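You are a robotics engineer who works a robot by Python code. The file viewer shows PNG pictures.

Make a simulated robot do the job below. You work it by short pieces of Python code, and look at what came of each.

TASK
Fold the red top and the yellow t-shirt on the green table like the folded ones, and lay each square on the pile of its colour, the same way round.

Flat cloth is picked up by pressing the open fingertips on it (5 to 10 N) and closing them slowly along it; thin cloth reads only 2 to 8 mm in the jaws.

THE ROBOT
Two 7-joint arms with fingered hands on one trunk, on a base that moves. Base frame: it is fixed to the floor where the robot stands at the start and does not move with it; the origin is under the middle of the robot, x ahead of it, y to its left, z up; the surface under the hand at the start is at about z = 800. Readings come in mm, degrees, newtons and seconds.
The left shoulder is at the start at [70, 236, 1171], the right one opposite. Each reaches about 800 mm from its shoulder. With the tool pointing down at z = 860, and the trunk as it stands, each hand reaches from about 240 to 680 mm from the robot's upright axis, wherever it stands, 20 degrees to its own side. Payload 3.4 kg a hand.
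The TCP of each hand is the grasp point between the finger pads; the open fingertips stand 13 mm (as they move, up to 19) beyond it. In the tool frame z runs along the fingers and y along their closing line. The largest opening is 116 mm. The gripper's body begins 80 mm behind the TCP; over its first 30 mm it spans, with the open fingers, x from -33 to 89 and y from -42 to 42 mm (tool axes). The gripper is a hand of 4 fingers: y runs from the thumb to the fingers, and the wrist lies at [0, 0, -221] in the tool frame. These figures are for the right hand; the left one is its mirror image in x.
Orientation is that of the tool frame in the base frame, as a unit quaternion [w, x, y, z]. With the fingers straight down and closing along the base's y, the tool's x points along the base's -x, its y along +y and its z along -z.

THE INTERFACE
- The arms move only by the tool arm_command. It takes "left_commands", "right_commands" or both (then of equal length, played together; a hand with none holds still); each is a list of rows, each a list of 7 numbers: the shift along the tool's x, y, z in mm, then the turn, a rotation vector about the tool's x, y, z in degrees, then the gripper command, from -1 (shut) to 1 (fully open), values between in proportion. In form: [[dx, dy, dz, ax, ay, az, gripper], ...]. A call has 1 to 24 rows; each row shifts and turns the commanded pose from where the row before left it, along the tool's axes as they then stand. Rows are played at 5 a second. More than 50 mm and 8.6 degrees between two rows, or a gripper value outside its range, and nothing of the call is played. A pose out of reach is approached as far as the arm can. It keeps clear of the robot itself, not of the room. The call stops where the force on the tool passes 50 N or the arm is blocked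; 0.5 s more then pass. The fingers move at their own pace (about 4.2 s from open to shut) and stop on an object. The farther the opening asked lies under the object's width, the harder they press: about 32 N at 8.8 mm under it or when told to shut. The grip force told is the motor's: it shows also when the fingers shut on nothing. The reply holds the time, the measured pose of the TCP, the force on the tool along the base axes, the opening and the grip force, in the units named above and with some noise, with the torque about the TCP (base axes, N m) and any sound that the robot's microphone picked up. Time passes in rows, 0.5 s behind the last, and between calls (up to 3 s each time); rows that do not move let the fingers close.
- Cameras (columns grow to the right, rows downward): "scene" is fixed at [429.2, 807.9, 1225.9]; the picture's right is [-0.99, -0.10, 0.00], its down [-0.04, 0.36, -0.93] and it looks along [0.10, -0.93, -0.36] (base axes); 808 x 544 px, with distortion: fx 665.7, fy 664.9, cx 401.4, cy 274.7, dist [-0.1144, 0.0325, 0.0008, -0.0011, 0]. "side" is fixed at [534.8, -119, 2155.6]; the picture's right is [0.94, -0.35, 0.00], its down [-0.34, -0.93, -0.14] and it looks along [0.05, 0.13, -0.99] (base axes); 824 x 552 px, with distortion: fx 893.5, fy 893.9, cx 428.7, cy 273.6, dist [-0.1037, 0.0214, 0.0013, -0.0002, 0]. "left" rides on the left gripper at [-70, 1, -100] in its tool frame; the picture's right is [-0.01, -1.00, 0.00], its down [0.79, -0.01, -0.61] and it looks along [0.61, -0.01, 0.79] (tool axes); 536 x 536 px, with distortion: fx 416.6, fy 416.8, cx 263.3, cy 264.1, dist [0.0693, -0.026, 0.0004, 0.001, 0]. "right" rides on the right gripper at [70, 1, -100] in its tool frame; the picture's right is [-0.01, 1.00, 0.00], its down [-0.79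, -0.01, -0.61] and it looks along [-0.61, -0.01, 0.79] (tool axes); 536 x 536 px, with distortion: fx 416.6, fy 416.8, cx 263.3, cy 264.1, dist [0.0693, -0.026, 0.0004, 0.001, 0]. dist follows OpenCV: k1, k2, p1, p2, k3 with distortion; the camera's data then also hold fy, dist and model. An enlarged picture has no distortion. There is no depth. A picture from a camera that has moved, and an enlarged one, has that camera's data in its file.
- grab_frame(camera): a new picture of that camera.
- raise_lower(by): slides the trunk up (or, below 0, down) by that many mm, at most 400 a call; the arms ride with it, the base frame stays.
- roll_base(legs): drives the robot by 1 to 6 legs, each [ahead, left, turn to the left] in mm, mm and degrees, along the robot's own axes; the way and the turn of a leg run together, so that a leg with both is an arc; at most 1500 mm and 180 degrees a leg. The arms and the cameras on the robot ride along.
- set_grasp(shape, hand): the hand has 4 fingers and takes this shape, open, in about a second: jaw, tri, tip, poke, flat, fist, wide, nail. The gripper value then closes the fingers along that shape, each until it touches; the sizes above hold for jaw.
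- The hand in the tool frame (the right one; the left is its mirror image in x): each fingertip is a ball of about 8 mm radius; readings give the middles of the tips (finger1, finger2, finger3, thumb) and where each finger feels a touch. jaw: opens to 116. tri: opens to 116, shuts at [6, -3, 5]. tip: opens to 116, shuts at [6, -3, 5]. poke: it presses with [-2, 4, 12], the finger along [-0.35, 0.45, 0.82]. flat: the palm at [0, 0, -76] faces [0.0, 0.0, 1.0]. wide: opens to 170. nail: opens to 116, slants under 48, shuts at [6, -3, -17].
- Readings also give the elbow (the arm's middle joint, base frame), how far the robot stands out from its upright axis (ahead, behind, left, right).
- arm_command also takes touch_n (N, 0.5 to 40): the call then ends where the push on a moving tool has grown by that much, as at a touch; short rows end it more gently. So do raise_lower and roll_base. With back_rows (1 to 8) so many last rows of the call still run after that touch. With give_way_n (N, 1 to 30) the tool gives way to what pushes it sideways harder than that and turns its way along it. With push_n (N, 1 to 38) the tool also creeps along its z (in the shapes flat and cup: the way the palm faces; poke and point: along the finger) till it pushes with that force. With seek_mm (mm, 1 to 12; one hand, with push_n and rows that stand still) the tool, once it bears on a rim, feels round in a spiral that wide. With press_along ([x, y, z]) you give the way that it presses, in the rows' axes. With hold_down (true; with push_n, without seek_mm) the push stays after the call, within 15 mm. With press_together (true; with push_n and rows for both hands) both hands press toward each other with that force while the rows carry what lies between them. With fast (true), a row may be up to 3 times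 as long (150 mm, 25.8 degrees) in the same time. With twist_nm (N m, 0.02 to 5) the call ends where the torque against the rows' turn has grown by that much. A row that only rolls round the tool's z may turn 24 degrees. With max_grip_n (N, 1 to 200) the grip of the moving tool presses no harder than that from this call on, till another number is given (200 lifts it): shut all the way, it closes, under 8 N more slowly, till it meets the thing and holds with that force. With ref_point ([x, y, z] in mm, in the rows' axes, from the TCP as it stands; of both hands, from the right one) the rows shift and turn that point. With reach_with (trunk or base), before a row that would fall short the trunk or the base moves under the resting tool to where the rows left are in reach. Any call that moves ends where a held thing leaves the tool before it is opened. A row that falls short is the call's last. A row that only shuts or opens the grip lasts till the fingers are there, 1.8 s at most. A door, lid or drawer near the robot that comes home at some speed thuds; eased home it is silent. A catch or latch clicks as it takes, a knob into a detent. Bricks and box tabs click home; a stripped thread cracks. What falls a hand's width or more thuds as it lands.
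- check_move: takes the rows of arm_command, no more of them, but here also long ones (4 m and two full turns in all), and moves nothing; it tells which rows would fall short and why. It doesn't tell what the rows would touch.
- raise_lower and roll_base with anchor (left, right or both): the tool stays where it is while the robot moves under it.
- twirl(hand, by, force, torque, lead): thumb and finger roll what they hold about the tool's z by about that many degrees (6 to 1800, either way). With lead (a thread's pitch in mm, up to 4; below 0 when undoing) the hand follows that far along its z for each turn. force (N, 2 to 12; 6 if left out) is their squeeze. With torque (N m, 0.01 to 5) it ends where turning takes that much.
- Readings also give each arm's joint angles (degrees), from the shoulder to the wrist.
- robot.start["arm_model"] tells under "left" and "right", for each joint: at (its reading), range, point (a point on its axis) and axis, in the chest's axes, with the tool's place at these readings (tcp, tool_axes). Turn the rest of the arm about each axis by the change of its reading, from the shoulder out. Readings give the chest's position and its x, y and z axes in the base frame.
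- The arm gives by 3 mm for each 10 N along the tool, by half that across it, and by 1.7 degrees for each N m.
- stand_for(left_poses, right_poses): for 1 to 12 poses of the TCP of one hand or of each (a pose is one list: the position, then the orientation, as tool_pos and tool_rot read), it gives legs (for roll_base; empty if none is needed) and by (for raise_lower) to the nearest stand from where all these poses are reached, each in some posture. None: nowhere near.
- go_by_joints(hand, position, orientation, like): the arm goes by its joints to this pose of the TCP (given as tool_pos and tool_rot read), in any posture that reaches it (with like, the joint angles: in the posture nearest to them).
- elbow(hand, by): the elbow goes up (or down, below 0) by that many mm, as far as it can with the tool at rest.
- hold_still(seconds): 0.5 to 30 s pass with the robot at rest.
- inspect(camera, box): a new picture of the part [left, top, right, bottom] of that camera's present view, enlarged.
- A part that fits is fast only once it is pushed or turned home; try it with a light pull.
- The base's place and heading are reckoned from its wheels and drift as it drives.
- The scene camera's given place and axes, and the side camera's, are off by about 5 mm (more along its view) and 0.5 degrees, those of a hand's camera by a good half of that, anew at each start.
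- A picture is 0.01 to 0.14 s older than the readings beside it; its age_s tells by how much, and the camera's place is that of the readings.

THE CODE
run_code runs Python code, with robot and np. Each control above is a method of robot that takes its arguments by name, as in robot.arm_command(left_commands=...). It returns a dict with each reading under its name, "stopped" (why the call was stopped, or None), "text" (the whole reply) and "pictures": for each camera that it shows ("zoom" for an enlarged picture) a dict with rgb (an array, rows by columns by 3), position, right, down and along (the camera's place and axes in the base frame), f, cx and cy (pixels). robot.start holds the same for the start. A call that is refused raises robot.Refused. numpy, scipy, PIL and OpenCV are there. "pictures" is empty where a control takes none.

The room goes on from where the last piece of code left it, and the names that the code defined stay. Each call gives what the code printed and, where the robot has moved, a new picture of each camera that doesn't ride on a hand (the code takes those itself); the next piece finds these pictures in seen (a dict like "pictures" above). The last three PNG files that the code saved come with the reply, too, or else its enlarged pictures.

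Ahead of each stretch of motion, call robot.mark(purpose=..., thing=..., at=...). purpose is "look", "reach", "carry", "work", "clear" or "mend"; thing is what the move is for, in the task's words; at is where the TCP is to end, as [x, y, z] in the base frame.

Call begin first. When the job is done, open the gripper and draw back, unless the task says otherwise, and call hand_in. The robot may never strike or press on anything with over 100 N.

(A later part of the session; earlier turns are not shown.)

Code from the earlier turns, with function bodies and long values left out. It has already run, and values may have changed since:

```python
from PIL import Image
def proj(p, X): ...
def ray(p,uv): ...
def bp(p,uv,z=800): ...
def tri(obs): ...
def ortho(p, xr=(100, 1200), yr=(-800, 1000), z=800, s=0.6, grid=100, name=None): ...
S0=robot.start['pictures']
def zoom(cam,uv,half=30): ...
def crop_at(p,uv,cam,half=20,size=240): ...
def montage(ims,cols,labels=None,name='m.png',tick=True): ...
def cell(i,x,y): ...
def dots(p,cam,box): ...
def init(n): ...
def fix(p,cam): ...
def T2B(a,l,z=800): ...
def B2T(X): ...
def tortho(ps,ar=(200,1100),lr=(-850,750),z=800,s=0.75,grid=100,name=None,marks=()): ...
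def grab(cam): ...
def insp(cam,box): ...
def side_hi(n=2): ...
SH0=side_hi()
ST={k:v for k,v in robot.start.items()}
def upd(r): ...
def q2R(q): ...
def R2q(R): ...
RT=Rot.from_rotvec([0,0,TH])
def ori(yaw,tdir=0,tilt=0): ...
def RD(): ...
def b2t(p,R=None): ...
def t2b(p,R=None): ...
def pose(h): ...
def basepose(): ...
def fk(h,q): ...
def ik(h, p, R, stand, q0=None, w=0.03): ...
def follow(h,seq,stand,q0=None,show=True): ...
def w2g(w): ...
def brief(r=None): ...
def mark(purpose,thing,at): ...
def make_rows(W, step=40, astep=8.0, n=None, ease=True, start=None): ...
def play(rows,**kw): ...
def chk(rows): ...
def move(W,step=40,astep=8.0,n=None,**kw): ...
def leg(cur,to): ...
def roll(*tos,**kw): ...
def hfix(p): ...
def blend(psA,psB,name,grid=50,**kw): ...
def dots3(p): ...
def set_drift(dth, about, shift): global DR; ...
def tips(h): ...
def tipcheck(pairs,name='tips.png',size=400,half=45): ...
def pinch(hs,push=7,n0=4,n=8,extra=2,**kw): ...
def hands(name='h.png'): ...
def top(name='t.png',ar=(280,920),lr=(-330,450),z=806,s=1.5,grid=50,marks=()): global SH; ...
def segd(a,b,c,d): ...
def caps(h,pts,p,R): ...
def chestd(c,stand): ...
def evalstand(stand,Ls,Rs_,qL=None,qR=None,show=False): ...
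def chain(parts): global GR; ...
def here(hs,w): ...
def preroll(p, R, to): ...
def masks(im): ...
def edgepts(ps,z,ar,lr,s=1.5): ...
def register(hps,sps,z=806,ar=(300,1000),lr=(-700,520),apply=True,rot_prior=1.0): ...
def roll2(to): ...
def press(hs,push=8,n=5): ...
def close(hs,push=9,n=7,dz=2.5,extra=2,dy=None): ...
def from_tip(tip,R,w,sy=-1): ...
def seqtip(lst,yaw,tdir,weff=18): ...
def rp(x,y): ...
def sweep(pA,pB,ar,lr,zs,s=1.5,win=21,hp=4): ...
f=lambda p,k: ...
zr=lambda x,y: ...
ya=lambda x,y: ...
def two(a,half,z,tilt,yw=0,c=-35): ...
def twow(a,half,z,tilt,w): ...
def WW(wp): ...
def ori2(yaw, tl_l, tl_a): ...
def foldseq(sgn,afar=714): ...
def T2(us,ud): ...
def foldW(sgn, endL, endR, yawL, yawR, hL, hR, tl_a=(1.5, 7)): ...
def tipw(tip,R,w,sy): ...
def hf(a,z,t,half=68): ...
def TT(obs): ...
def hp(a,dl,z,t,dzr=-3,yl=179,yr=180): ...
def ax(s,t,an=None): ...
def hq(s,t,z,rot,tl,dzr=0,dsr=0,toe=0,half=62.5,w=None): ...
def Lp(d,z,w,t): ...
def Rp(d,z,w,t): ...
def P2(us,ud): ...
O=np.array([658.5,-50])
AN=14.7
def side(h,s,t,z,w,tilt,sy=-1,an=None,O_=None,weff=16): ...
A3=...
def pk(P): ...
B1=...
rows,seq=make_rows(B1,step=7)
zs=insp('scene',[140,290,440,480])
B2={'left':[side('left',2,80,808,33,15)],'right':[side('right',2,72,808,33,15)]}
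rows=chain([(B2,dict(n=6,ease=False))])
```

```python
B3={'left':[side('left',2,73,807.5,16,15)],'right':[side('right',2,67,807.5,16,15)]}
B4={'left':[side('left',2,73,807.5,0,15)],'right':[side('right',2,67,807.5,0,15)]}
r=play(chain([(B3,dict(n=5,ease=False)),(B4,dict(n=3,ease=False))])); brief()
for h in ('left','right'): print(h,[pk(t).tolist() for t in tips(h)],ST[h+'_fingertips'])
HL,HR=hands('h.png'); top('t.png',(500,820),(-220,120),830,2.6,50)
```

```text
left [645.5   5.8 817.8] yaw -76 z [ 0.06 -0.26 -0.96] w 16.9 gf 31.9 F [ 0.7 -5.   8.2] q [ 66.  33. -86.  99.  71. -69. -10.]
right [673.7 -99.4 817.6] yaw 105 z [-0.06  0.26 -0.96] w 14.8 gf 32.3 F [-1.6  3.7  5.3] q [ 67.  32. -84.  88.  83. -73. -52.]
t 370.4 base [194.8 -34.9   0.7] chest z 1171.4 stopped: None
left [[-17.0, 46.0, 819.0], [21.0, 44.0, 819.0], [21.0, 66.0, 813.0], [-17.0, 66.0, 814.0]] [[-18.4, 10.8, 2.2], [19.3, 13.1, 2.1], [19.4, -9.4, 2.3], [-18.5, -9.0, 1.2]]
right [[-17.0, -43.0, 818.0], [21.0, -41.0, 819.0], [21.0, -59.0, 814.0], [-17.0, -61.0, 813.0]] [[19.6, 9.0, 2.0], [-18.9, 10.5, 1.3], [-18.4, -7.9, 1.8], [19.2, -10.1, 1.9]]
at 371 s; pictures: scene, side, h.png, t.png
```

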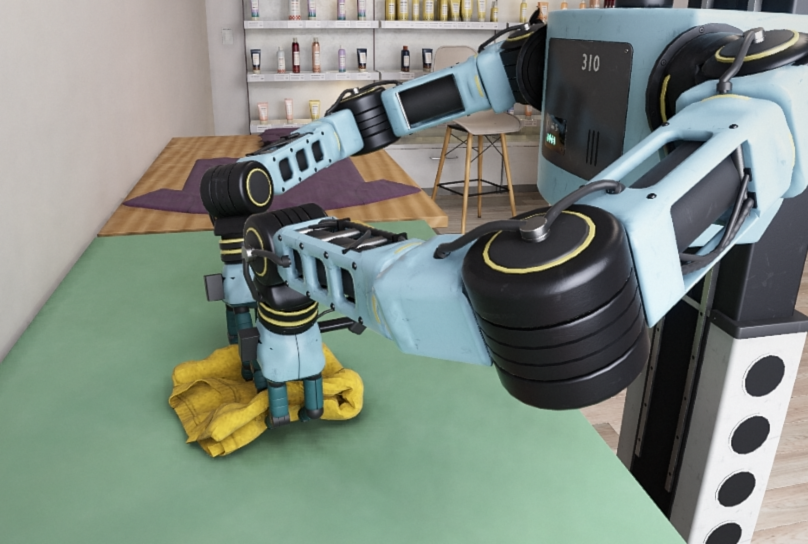

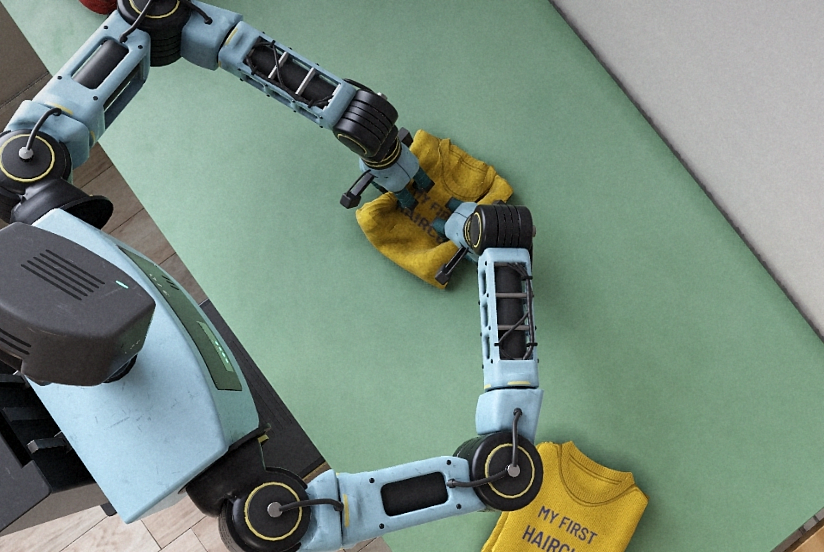

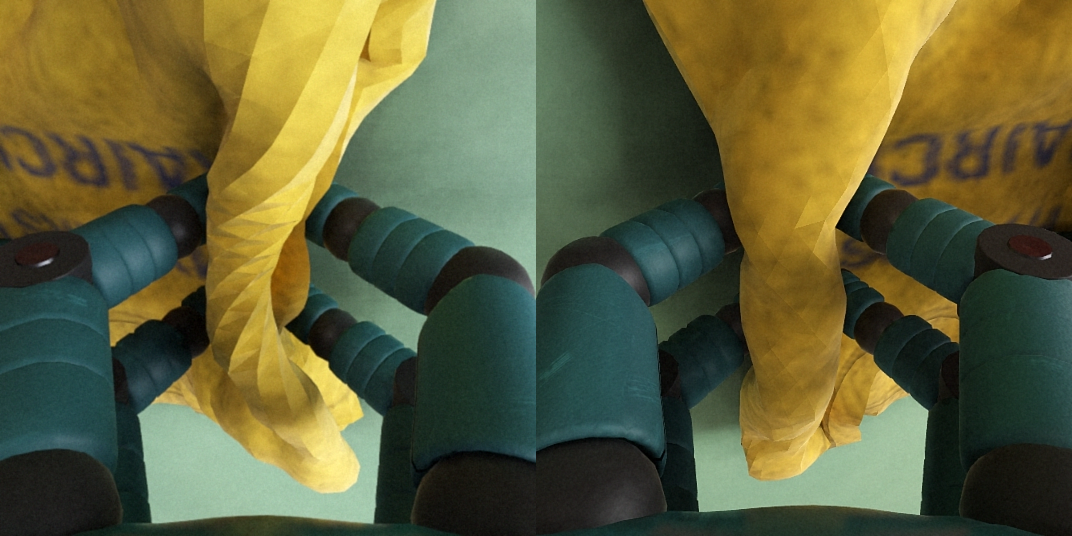

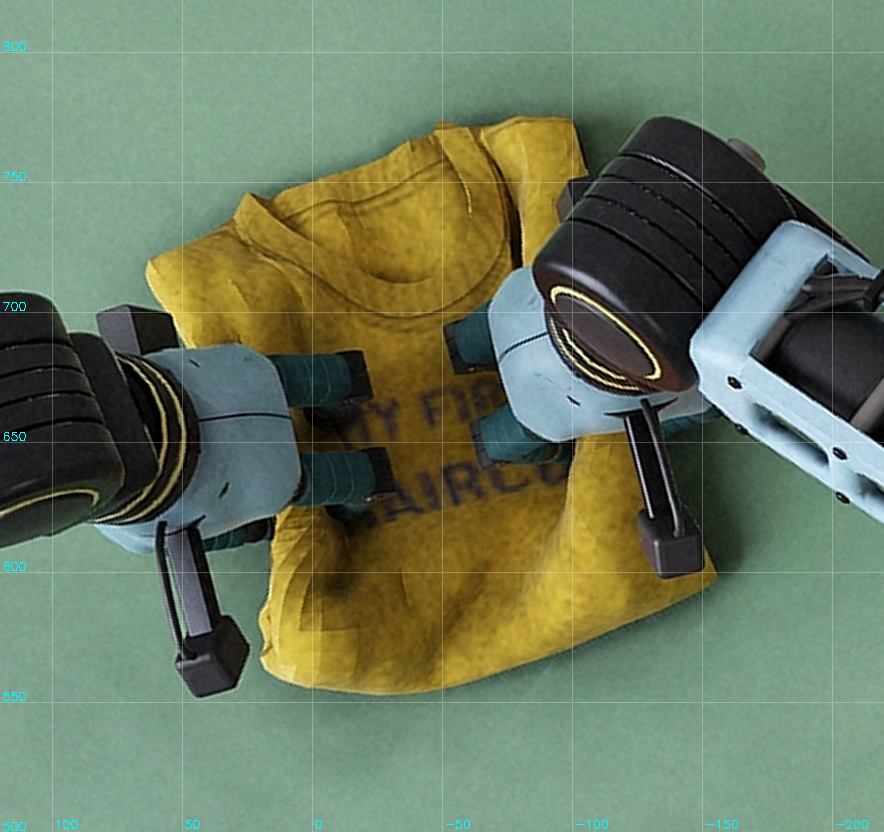

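```python
sd=fix(S0['side'],'side')
for z in (150,250,350): print(z,[np.round(RT.inv().apply(bp(sd,uv,z))).tolist() for uv in [(207,303),(322,463),(222,337)]])
GC=np.array([537.6,-539.2]); GA=25.0
def tcp(h,s,t,z,tilt,an,O_,w=None):
    sg=1 if h=='left' else -1; r_=np.radians(an); p=np.array(O_,float)+s*np.array([np.cos(r_),np.sin(r_)])+sg*t*np.array([-np.sin(r_),np.cos(r_)])
    return (np.r_[p,z],ori(an-sg*90,an-sg*90,tilt),w)
seqs={h:[tcp(h,0,57,950,36,GA,GC)[:2],tcp(h,0,57,865,30,GA,GC)[:2],tcp(h,0,100,870,22,GA,GC)[:2],tcp(h,0,115,950,14,GA,GC)[:2]] for h in ('left','right')}
for hd in (-10,0,10):
  for a0 in (60,110):
    for l0 in (-320,-380,-440):
        print((a0,l0,hd),evalstand((a0,l0,hd,1172),seqs['left'],seqs['right']))
montage([S0['left']['rgb'],S0['right']['rgb']],2,name='m.png',tick=False)
```

```text
150 [[211.0, 198.0, 150.0], [211.0, -246.0, 150.0], [195.0, 114.0, 150.0]]
250 [[225.0, 175.0, 250.0], [225.0, -248.0, 250.0], [209.0, 95.0, 250.0]]
350 [[238.0, 152.0, 350.0], [238.0, -249.0, 350.0], [223.0, 76.0, 350.0]]
(60, -320, -10) (np.float64(0.0), 30, 132, 46, 105)
(60, -380, -10) (np.float64(0.0), 30, 136, 53, 115)
(60, -440, -10) (np.float64(0.0), 30, 139, 56, 123)
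(110, -320, -10) (np.float64(0.0), 30, 110, 70, 114)
(110, -380, -10) (np.float64(0.0), 30, 104, 75, 124)
(110, -440, -10) (np.float64(0.0), 30, 101, 77, 133)
(60, -320, 0) (np.float64(0.0), 30, 117, 66, 94)
(60, -380, 0) (np.float64(0.0), 30, 129, 71, 104)
(60, -440, 0) (np.float64(0.0), 30, 138, 74, 112)
(110, -320, 0) (np.float64(0.0), 30, 106, 83, 104)
(110, -380, 0) (np.float64(0.0), 30, 106, 88, 115)
(110, -440, 0) (np.float64(0.0), 30, 106, 91, 123)
(60, -320, 10) (np.float64(0.0), 30, 93, 71, 85)
(60, -380, 10) (np.float64(0.0), 30, 114, 84, 93)
(60, -440, 10) (np.float64(0.0), 30, 129, 87, 101)
(110, -320, 10) (np.float64(0.0), 30, 83, 84, 99)
(110, -380, 10) (np.float64(0.0), 30, 90, 96, 105)
(110, -440, 10) (np.float64(0.0), 30, 100, 102, 113)
at 371 s; pictures: m.png
```

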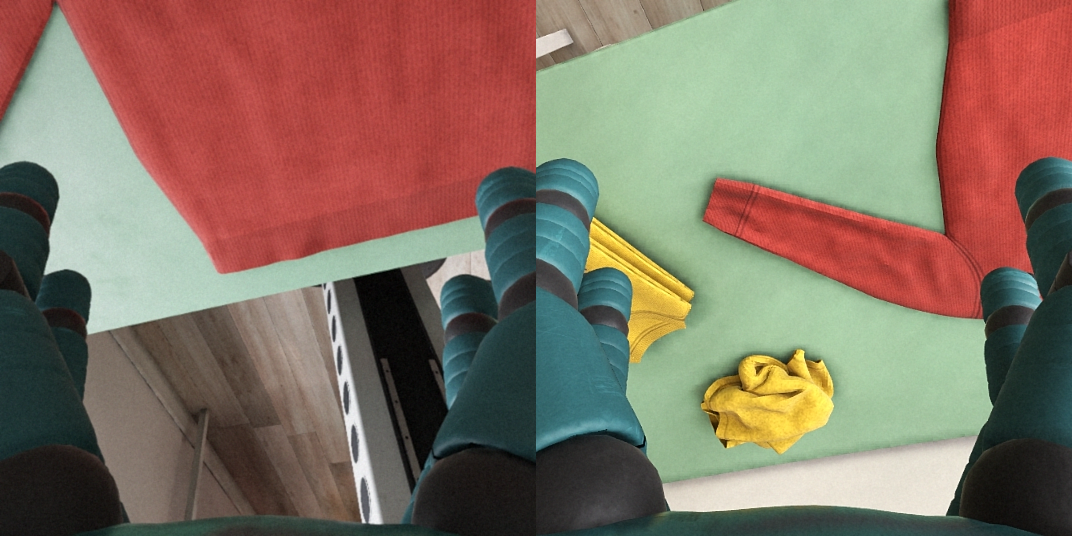

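```python
stP=(110,-370,0.7)
G0=(pose('left')[0][:2]+pose('right')[0][:2])/2; print(G0)
b=basepose(); G1=GC-np.array(stP[:2])+np.array(b[:2]); print(G1)
W={h:[tcp(h,0,55,850,20,AN,G0),tcp(h,0,56,915,31,AN+3,G0+(G1-G0)*0.2),tcp(h,0,57,960,36,GA,G1)] for h in ('left','right')}
rows,seq=make_rows(W,step=18,astep=4); print(evalstand((*basepose(),1172),seq['left'],seq['right']))
mark('carry','yellow t-shirt',tcp('right',0,57,865,30,GA,GC)[0])
r=play(rows); brief()
for h in ('left','right'): print(ST[h+'_fingertips'])
HL,HR=hands('h.png')
zs=insp('scene',[160,170,460,400]); Image.fromarray(zs['rgb']).save('z1.png')
```

```text
[659.59801358 -46.82304232]
[ 622.42431666 -204.10265429]
(np.float64(0.0), 25, 114, 88, 116)
left [ 598.4 -152.   955.8] yaw -65 z [ 0.24 -0.53 -0.81] w 15.8 gf 32.0 F [-0.2 -2.  -0.2] q [ 72.  19. -80. 113.  59. -68.  27.]
right [ 647.2 -256.4  958.9] yaw 115 z [-0.25  0.53 -0.81] w 14.7 gf 31.9 F [-2.3  2.   0.9] q [ 67.  60. -66.  91. 115. -91. -84.]
t 375.0 base [194.8 -34.9   0.7] chest z 1171.9 stopped: None
[[-18.8, 13.2, 2.3], [18.4, 13.2, 3.2], [19.2, -8.2, 0.4], [-17.9, -8.5, 1.1]]
[[19.6, 9.0, 2.0], [-18.8, 11.2, 2.7], [-18.4, -7.9, 1.8], [18.4, -9.2, 1.0]]
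at 375 s; pictures: scene, side, h.png, z1.png
```

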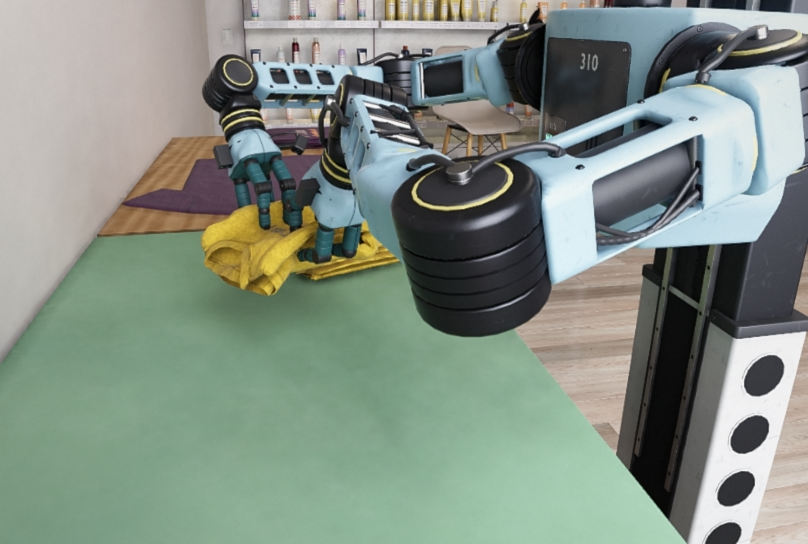

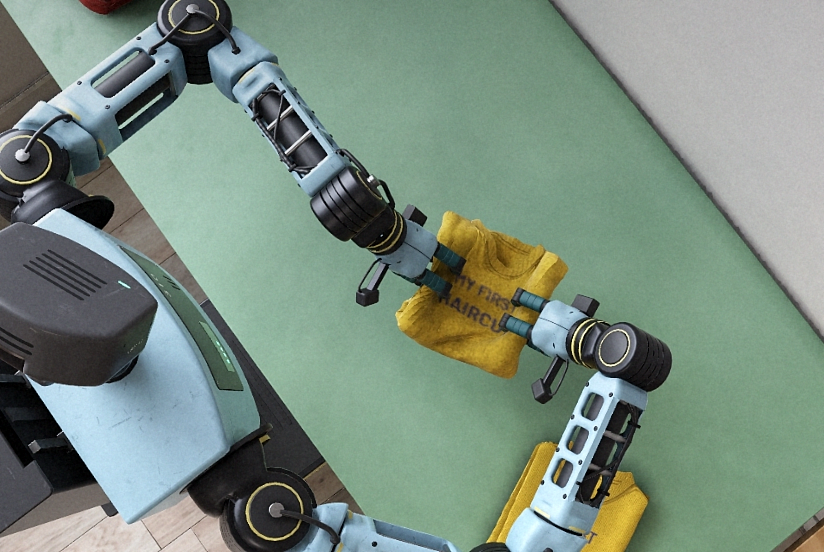

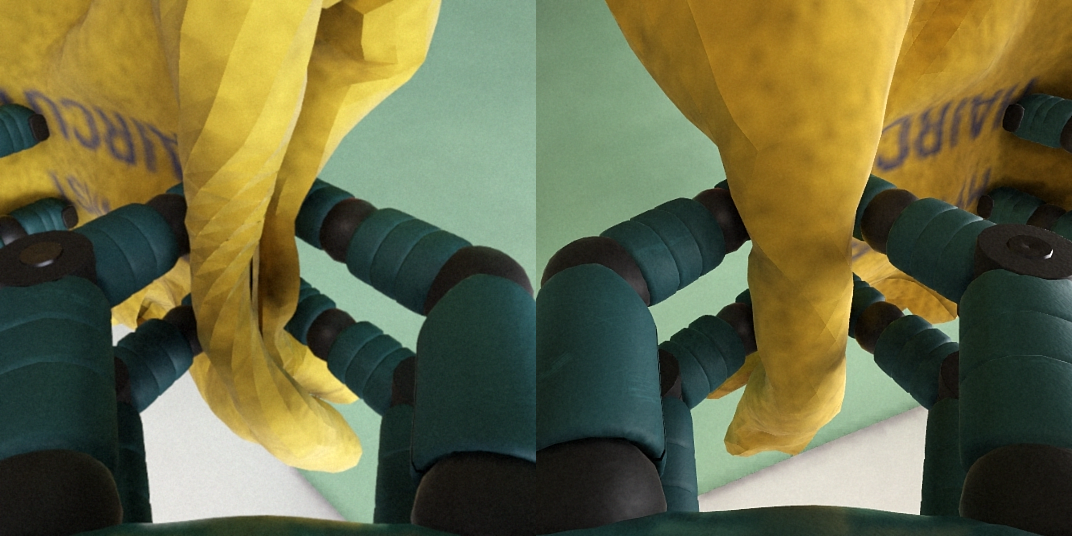

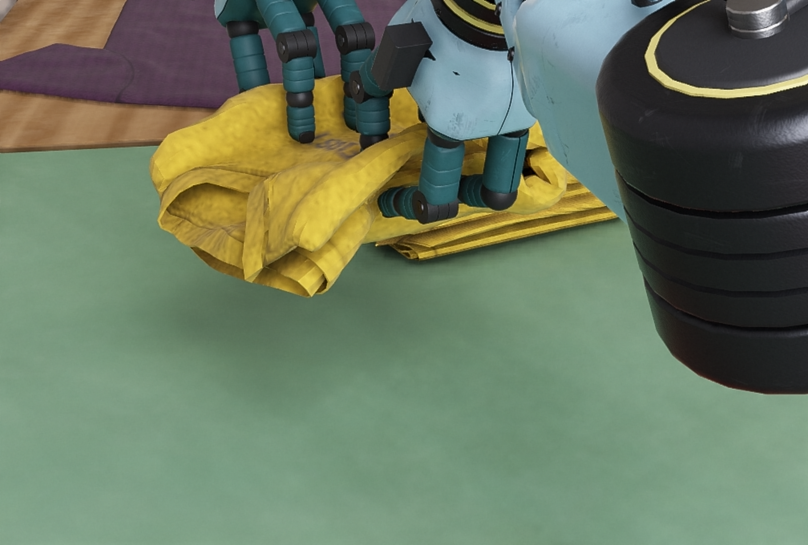

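```python
r=roll(stP); brief()
tipcheck([('left','side'),('right','side'),('left','scene'),('right','scene')])
HL,HR=hands('h.png')
zs=insp('scene',[230,130,470,300]); Image.fromarray(zs['rgb']).save('z1.png')
```

```text
left [ 514.7 -481.3  956. ] yaw -65 z [ 0.25 -0.52 -0.81] w 15.8 gf 31.5 F [-0.9 -2.   0. ] q [ 71.  19. -80. 113.  59. -68.  27.]
right [ 564.  -585.   959.1] yaw 115 z [-0.25  0.53 -0.81] w 14.7 gf 32.3 F [-2.8  1.4  1.3] q [ 67.  60. -66.  91. 115. -91. -84.]
t 378.2 base [ 108.6 -367.7    1. ] chest z 1171.9 stopped: None
at 379 s; pictures: scene, side, tips.png, h.png, z1.png
```

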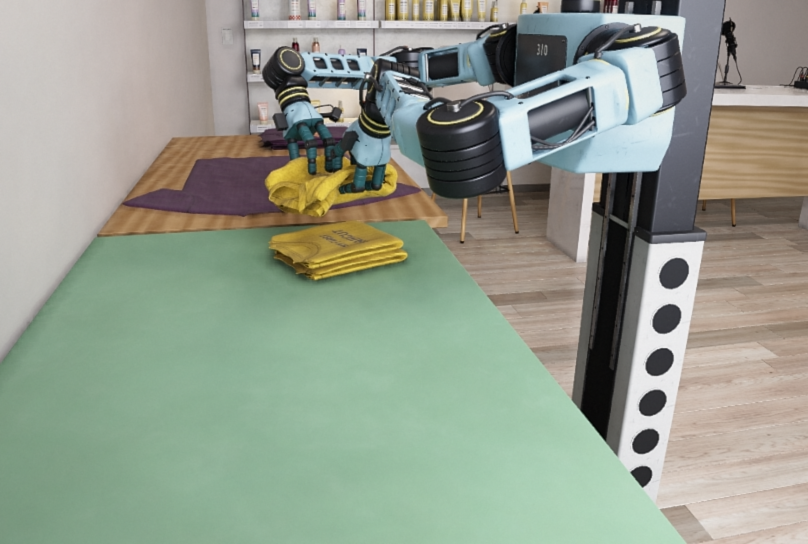

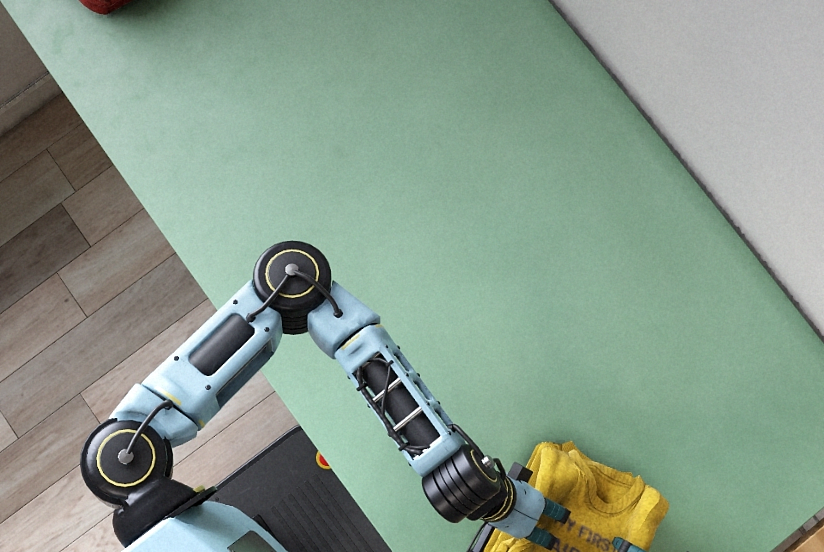

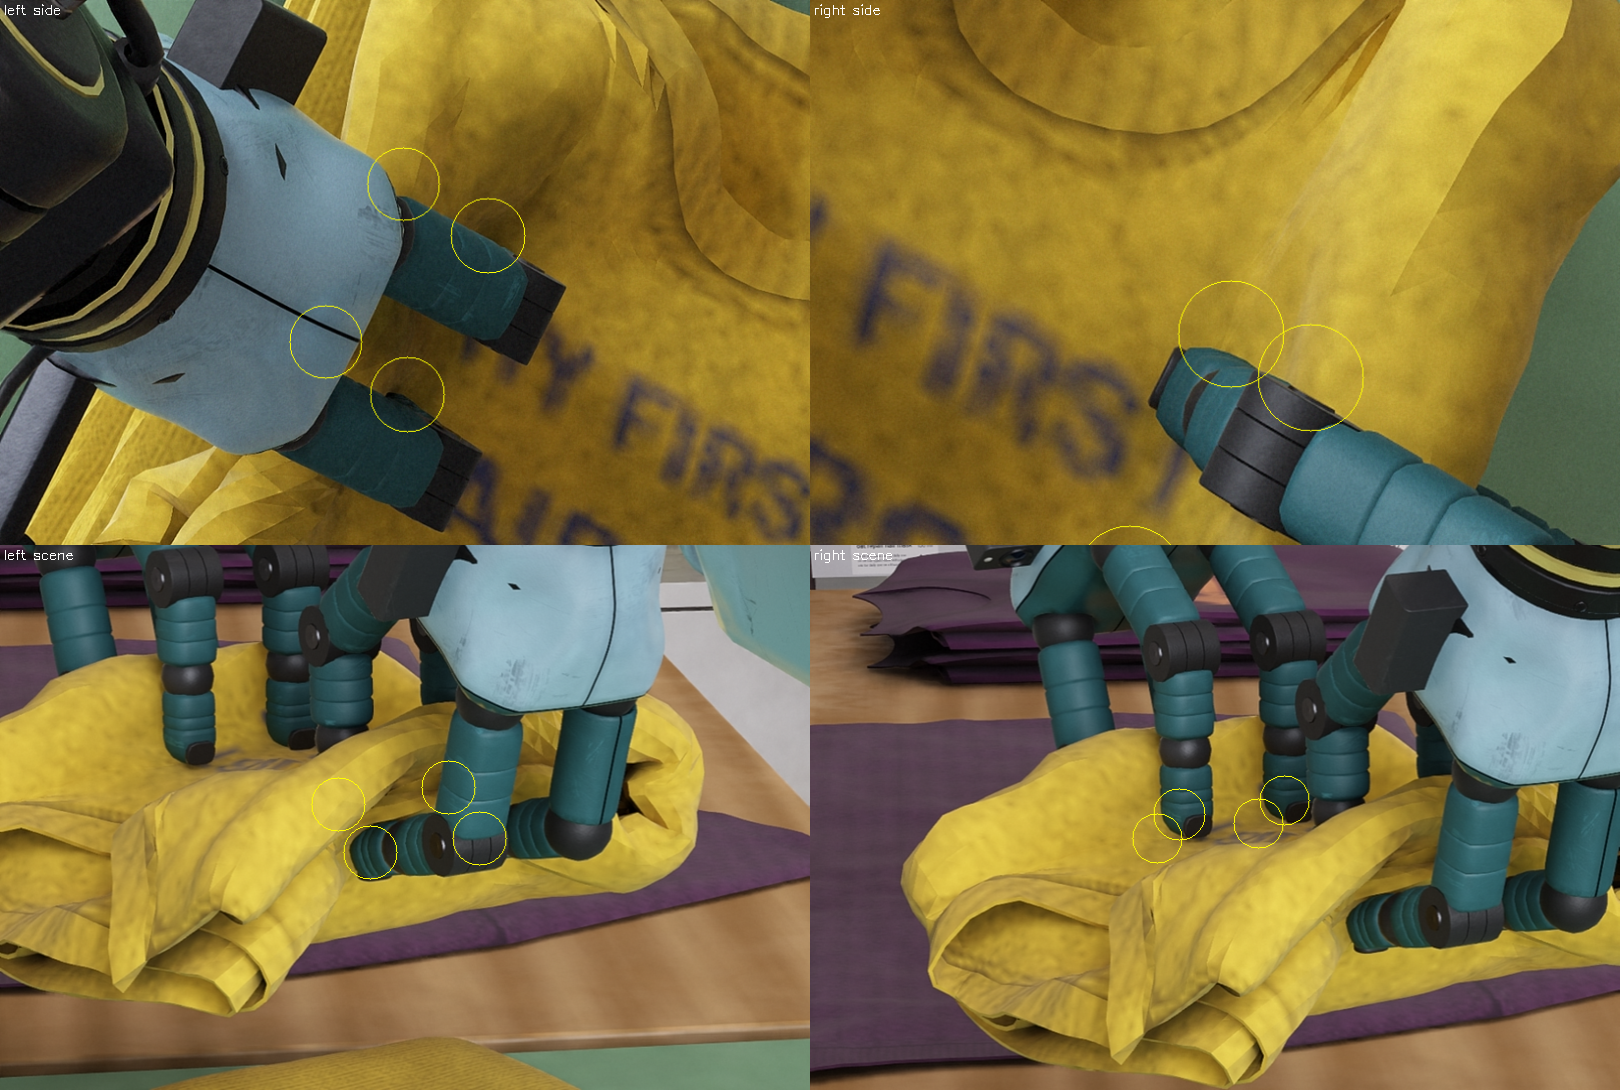

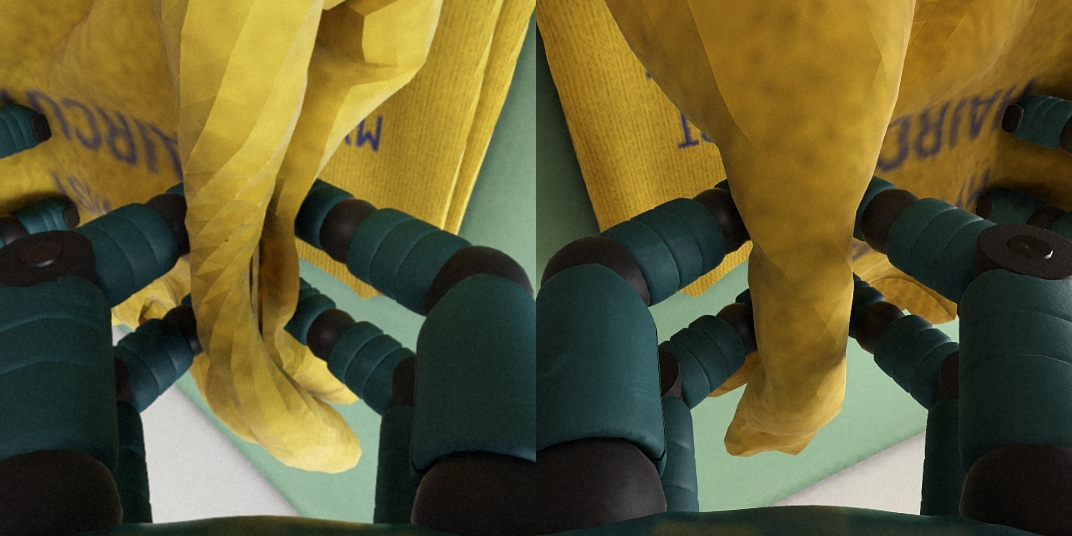

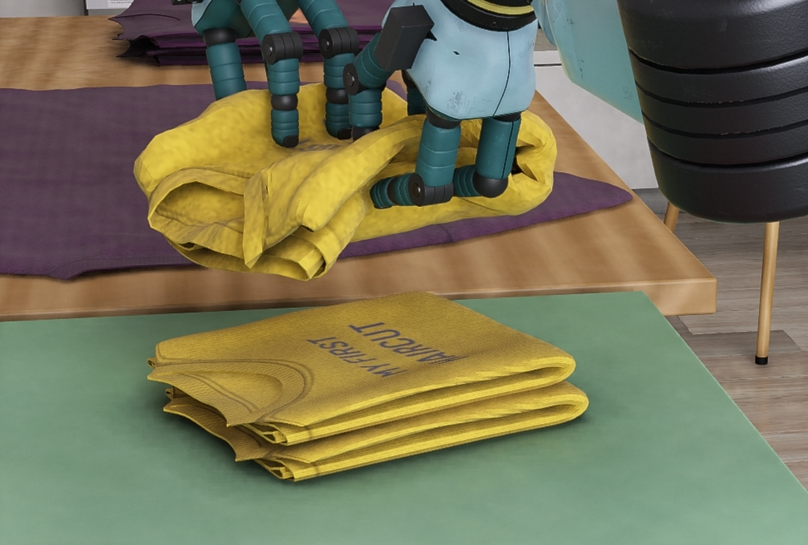

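```python
a=hfix(insp('left',[300,0,536,320])); b=hfix(insp('right',[0,0,240,320]))
ar=(400,700); lr=(-680,-380)
ims=[tortho(a,ar,lr,837,2.6,20),tortho(b,ar,lr,837,2.6,20),tortho(SH0,ar,lr,837,2.6,20)]
montage(ims,2,['L','R','start'],'o.png',tick=False)
```

```text
at 379 s; pictures: o.png
```

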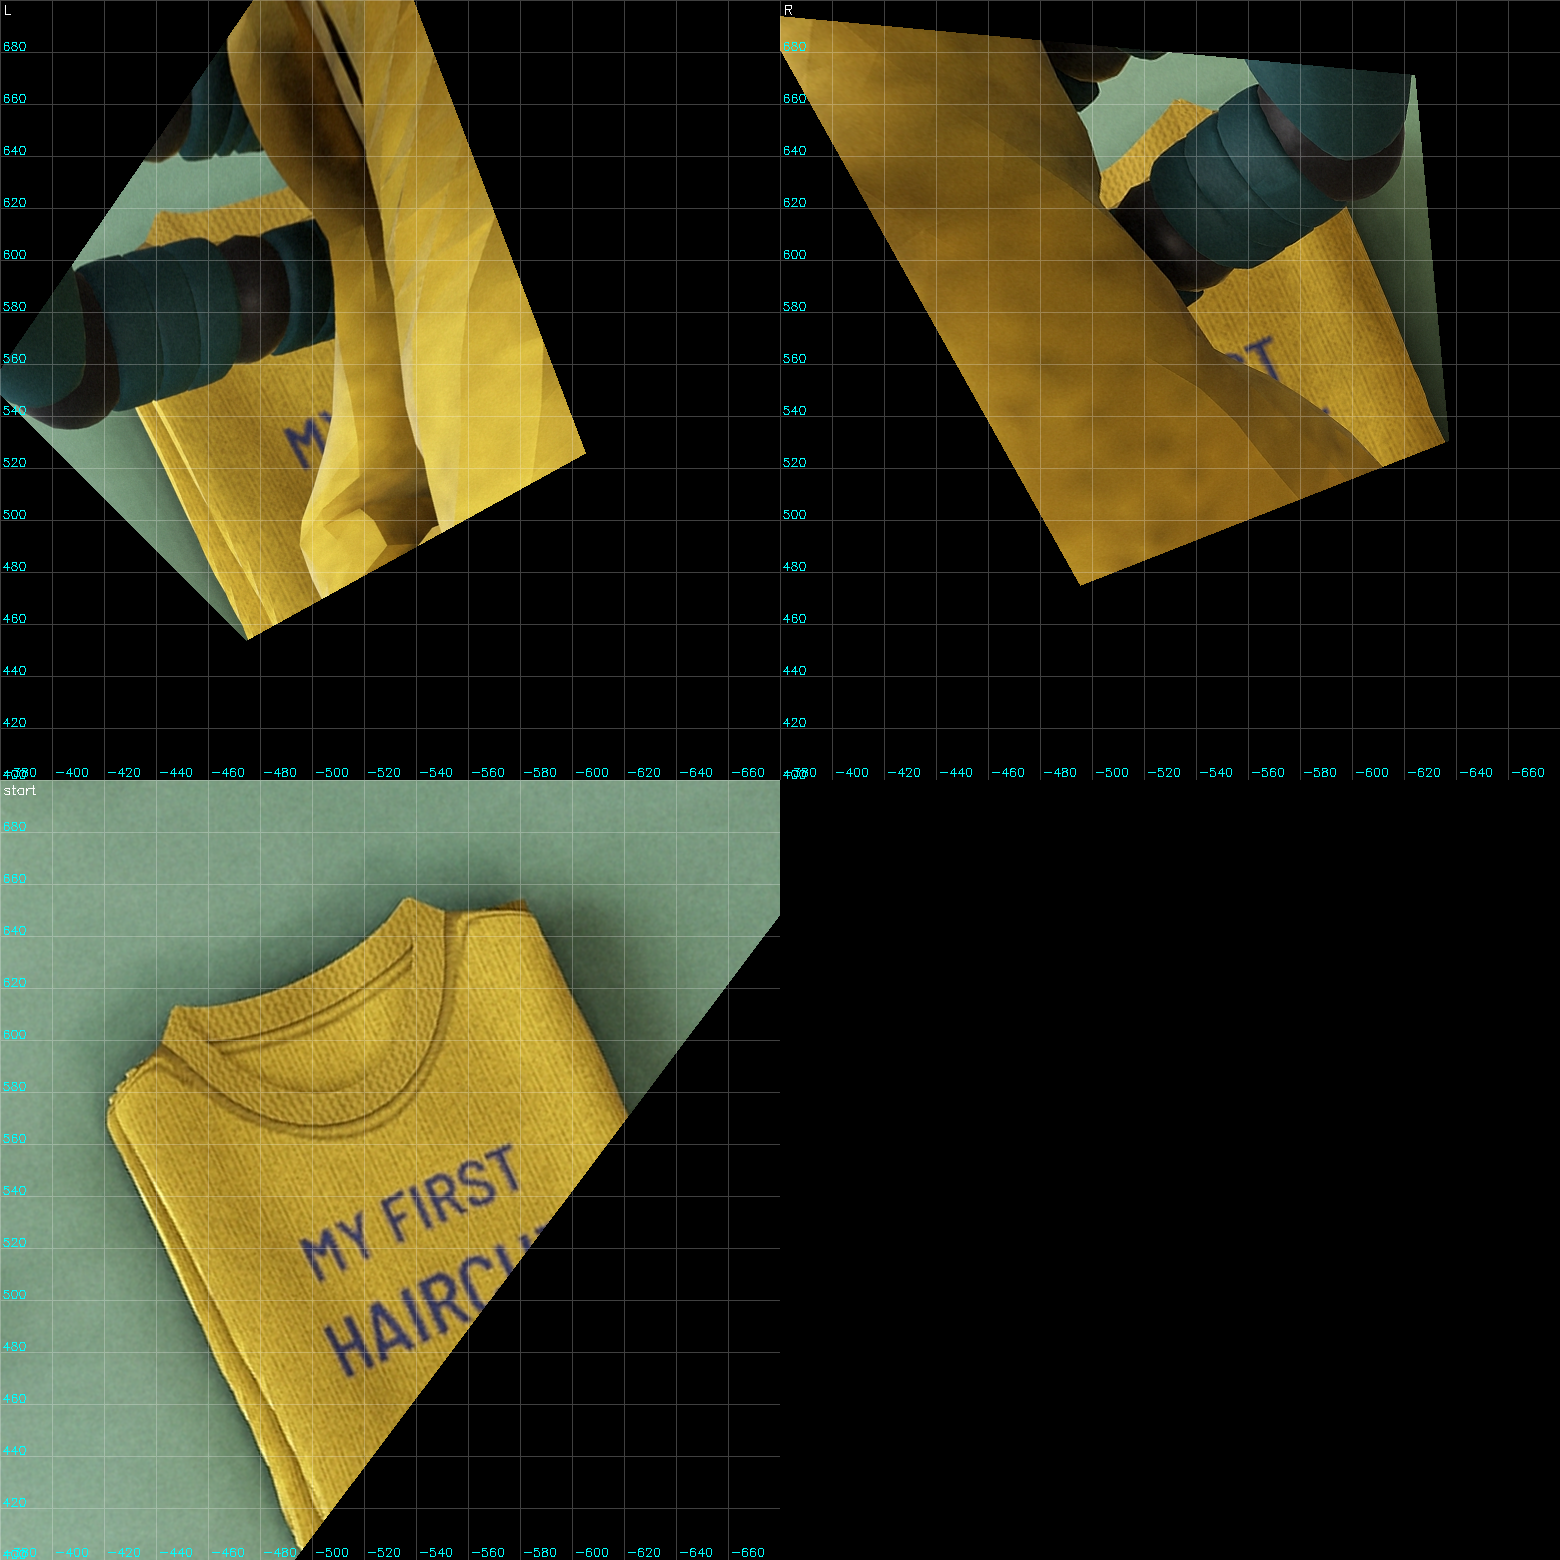

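```python
set_drift(0,(540,-537),(-11,-7))
GC=np.array([537.0,-538.5]); GA=25.0
W1={h:[tcp(h,14,57,915,33,GA,GC),tcp(h,12,57,895,31,GA,GC)] for h in ('left','right')}
W2={h:[tcp(h,0,57,863,28,GA,GC)] for h in ('left','right')}
rows=chain([(W1,dict(step=18))]); 
r=play(rows); brief()
r=move(W2,step=9,touch_n=5); brief()
for h in ('left','right'): print(h,np.round(tips(h)).tolist())
HL,HR=hands('h.png')
zs=insp('scene',[245,170,435,300]); Image.fromarray(zs['rgb']).save('z1.png')
top('t.png',(400,700),(-680,-380),850,2.6,20)
```

```text
left [ 523.3 -482.4  894.9] yaw -65 z [ 0.22 -0.47 -0.86] w 15.8 gf 31.9 F [-0.1 -2.   0.2] q [ 68.  17. -84. 104.  58. -65.  21.]
right [ 571.8 -584.9  894.8] yaw 115 z [-0.22  0.47 -0.86] w 14.7 gf 31.8 F [-2.1  0.9  1.4] q [ 64.  55. -69.  87. 106. -86. -86.]
t 380.4 base [  97.4 -374.8    1. ] chest z 1172.0 stopped: None
left [ 513.1 -486.7  864.2] yaw -65 z [ 0.2  -0.43 -0.88] w 15.4 gf 32.4 F [-0.9 -1.5  3.2] q [ 66.  15. -86. 101.  57. -65.  22.]
right [ 560.7 -590.1  863.3] yaw 115 z [-0.2   0.43 -0.88] w 14.7 gf 31.9 F [-1.8  1.5  3.1] q [ 60.  57. -70.  90. 102. -82. -86.]
t 382.6 base [  97.4 -374.8    1. ] chest z 1172.0 stopped: None
left [[501.0, -506.0, 867.0], [535.0, -489.0, 867.0], [527.0, -472.0, 860.0], [494.0, -488.0, 859.0]]
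right [[539.0, -590.0, 866.0], [573.0, -572.0, 866.0], [580.0, -588.0, 858.0], [546.0, -604.0, 857.0]]
at 383 s; pictures: scene, side, h.png, z1.png, t.png
```

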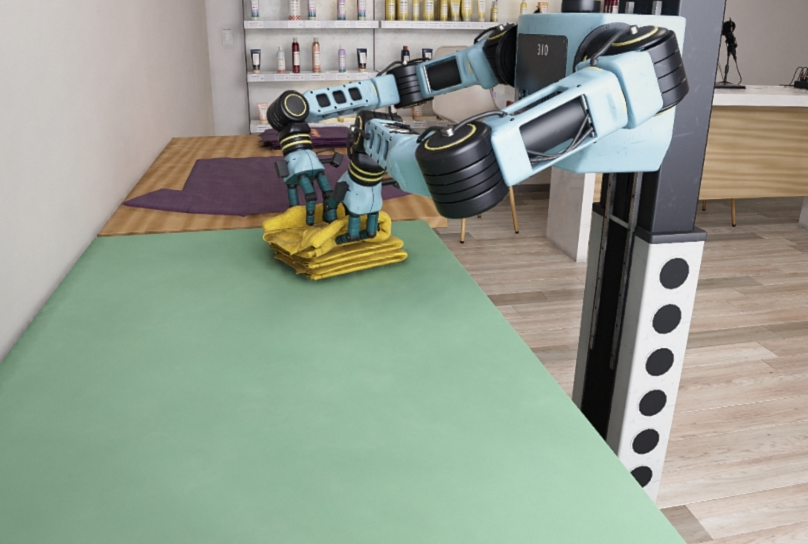

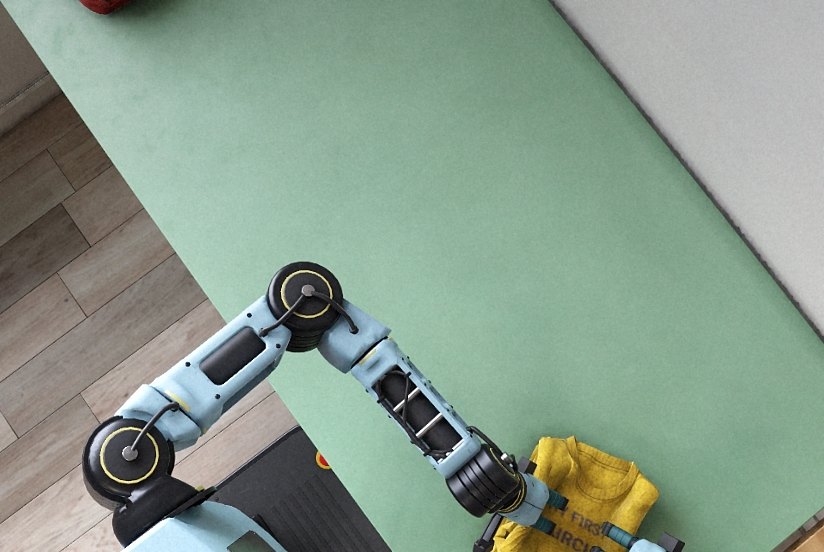

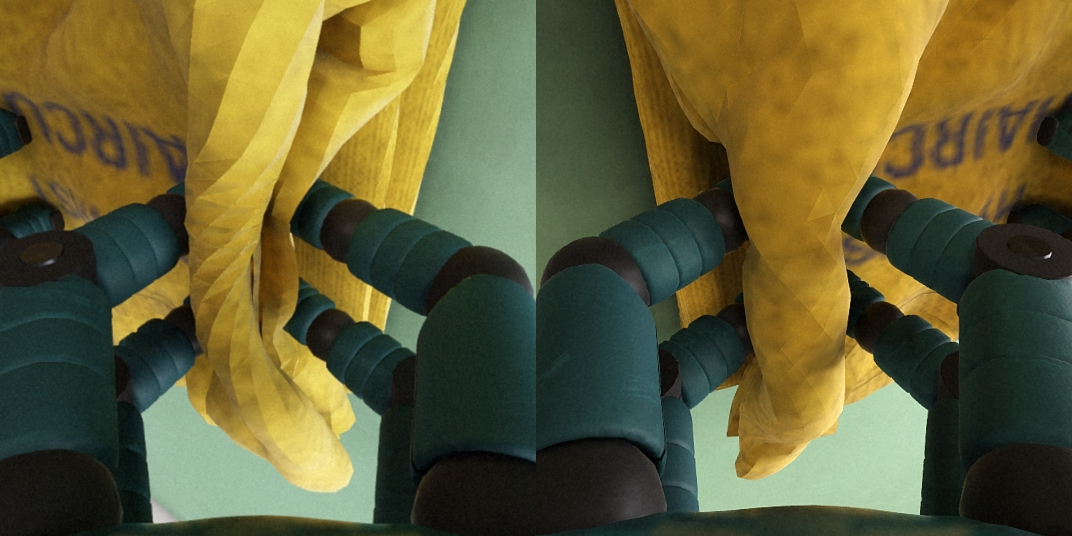

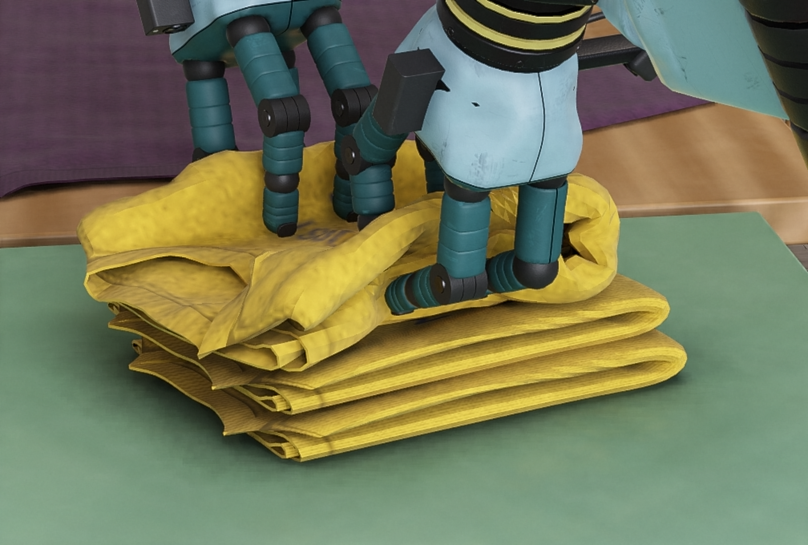

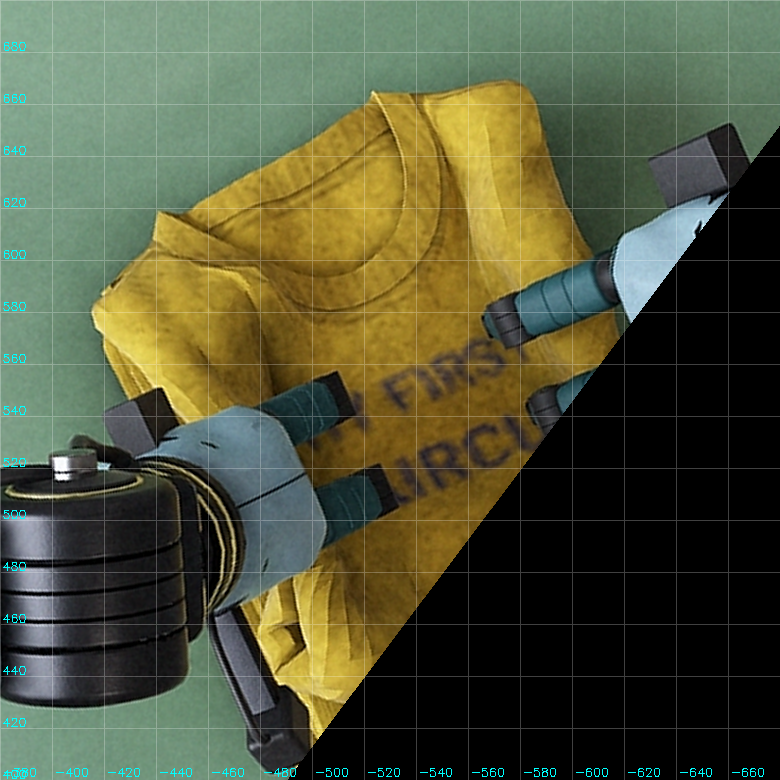

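```python
GC2=GC+(-11)*np.array([np.cos(np.radians(GA)),np.sin(np.radians(GA))])+(-3)*np.array([-np.sin(np.radians(GA)),np.cos(np.radians(GA))]); print(GC2)
W={h:[tcp(h,10,57,873,28,GA,GC2),tcp(h,1,57,873,28,GA,GC2),tcp(h,0,57,866,28,GA,GC2)] for h in ('left','right')}
mark('carry','yellow t-shirt',W['right'][-1][0])
r=move(W,step=6); brief()
HL,HR=hands('h.png')
zs=insp('scene',[245,170,435,300]); Image.fromarray(zs['rgb']).save('z1.png')
top('t.png',(400,700),(-680,-380),850,2.6,20)
```

```text
[ 528.29846913 -545.86772424]
left [ 504.3 -494.3  865.6] yaw -65 z [ 0.21 -0.42 -0.88] w 15.4 gf 32.1 F [ 0.2 -2.   2.5] q [ 66.  13. -87. 102.  55. -67.  24.]
right [ 553.1 -597.4  866. ] yaw 115 z [-0.2   0.43 -0.88] w 14.7 gf 31.6 F [-1.9  1.9  2. ] q [ 60.  59. -69.  92. 103. -82. -86.]
t 384.1 base [  97.4 -374.8    1. ] chest z 1172.0 stopped: None
at 384 s; pictures: scene, side, h.png, z1.png, t.png
```

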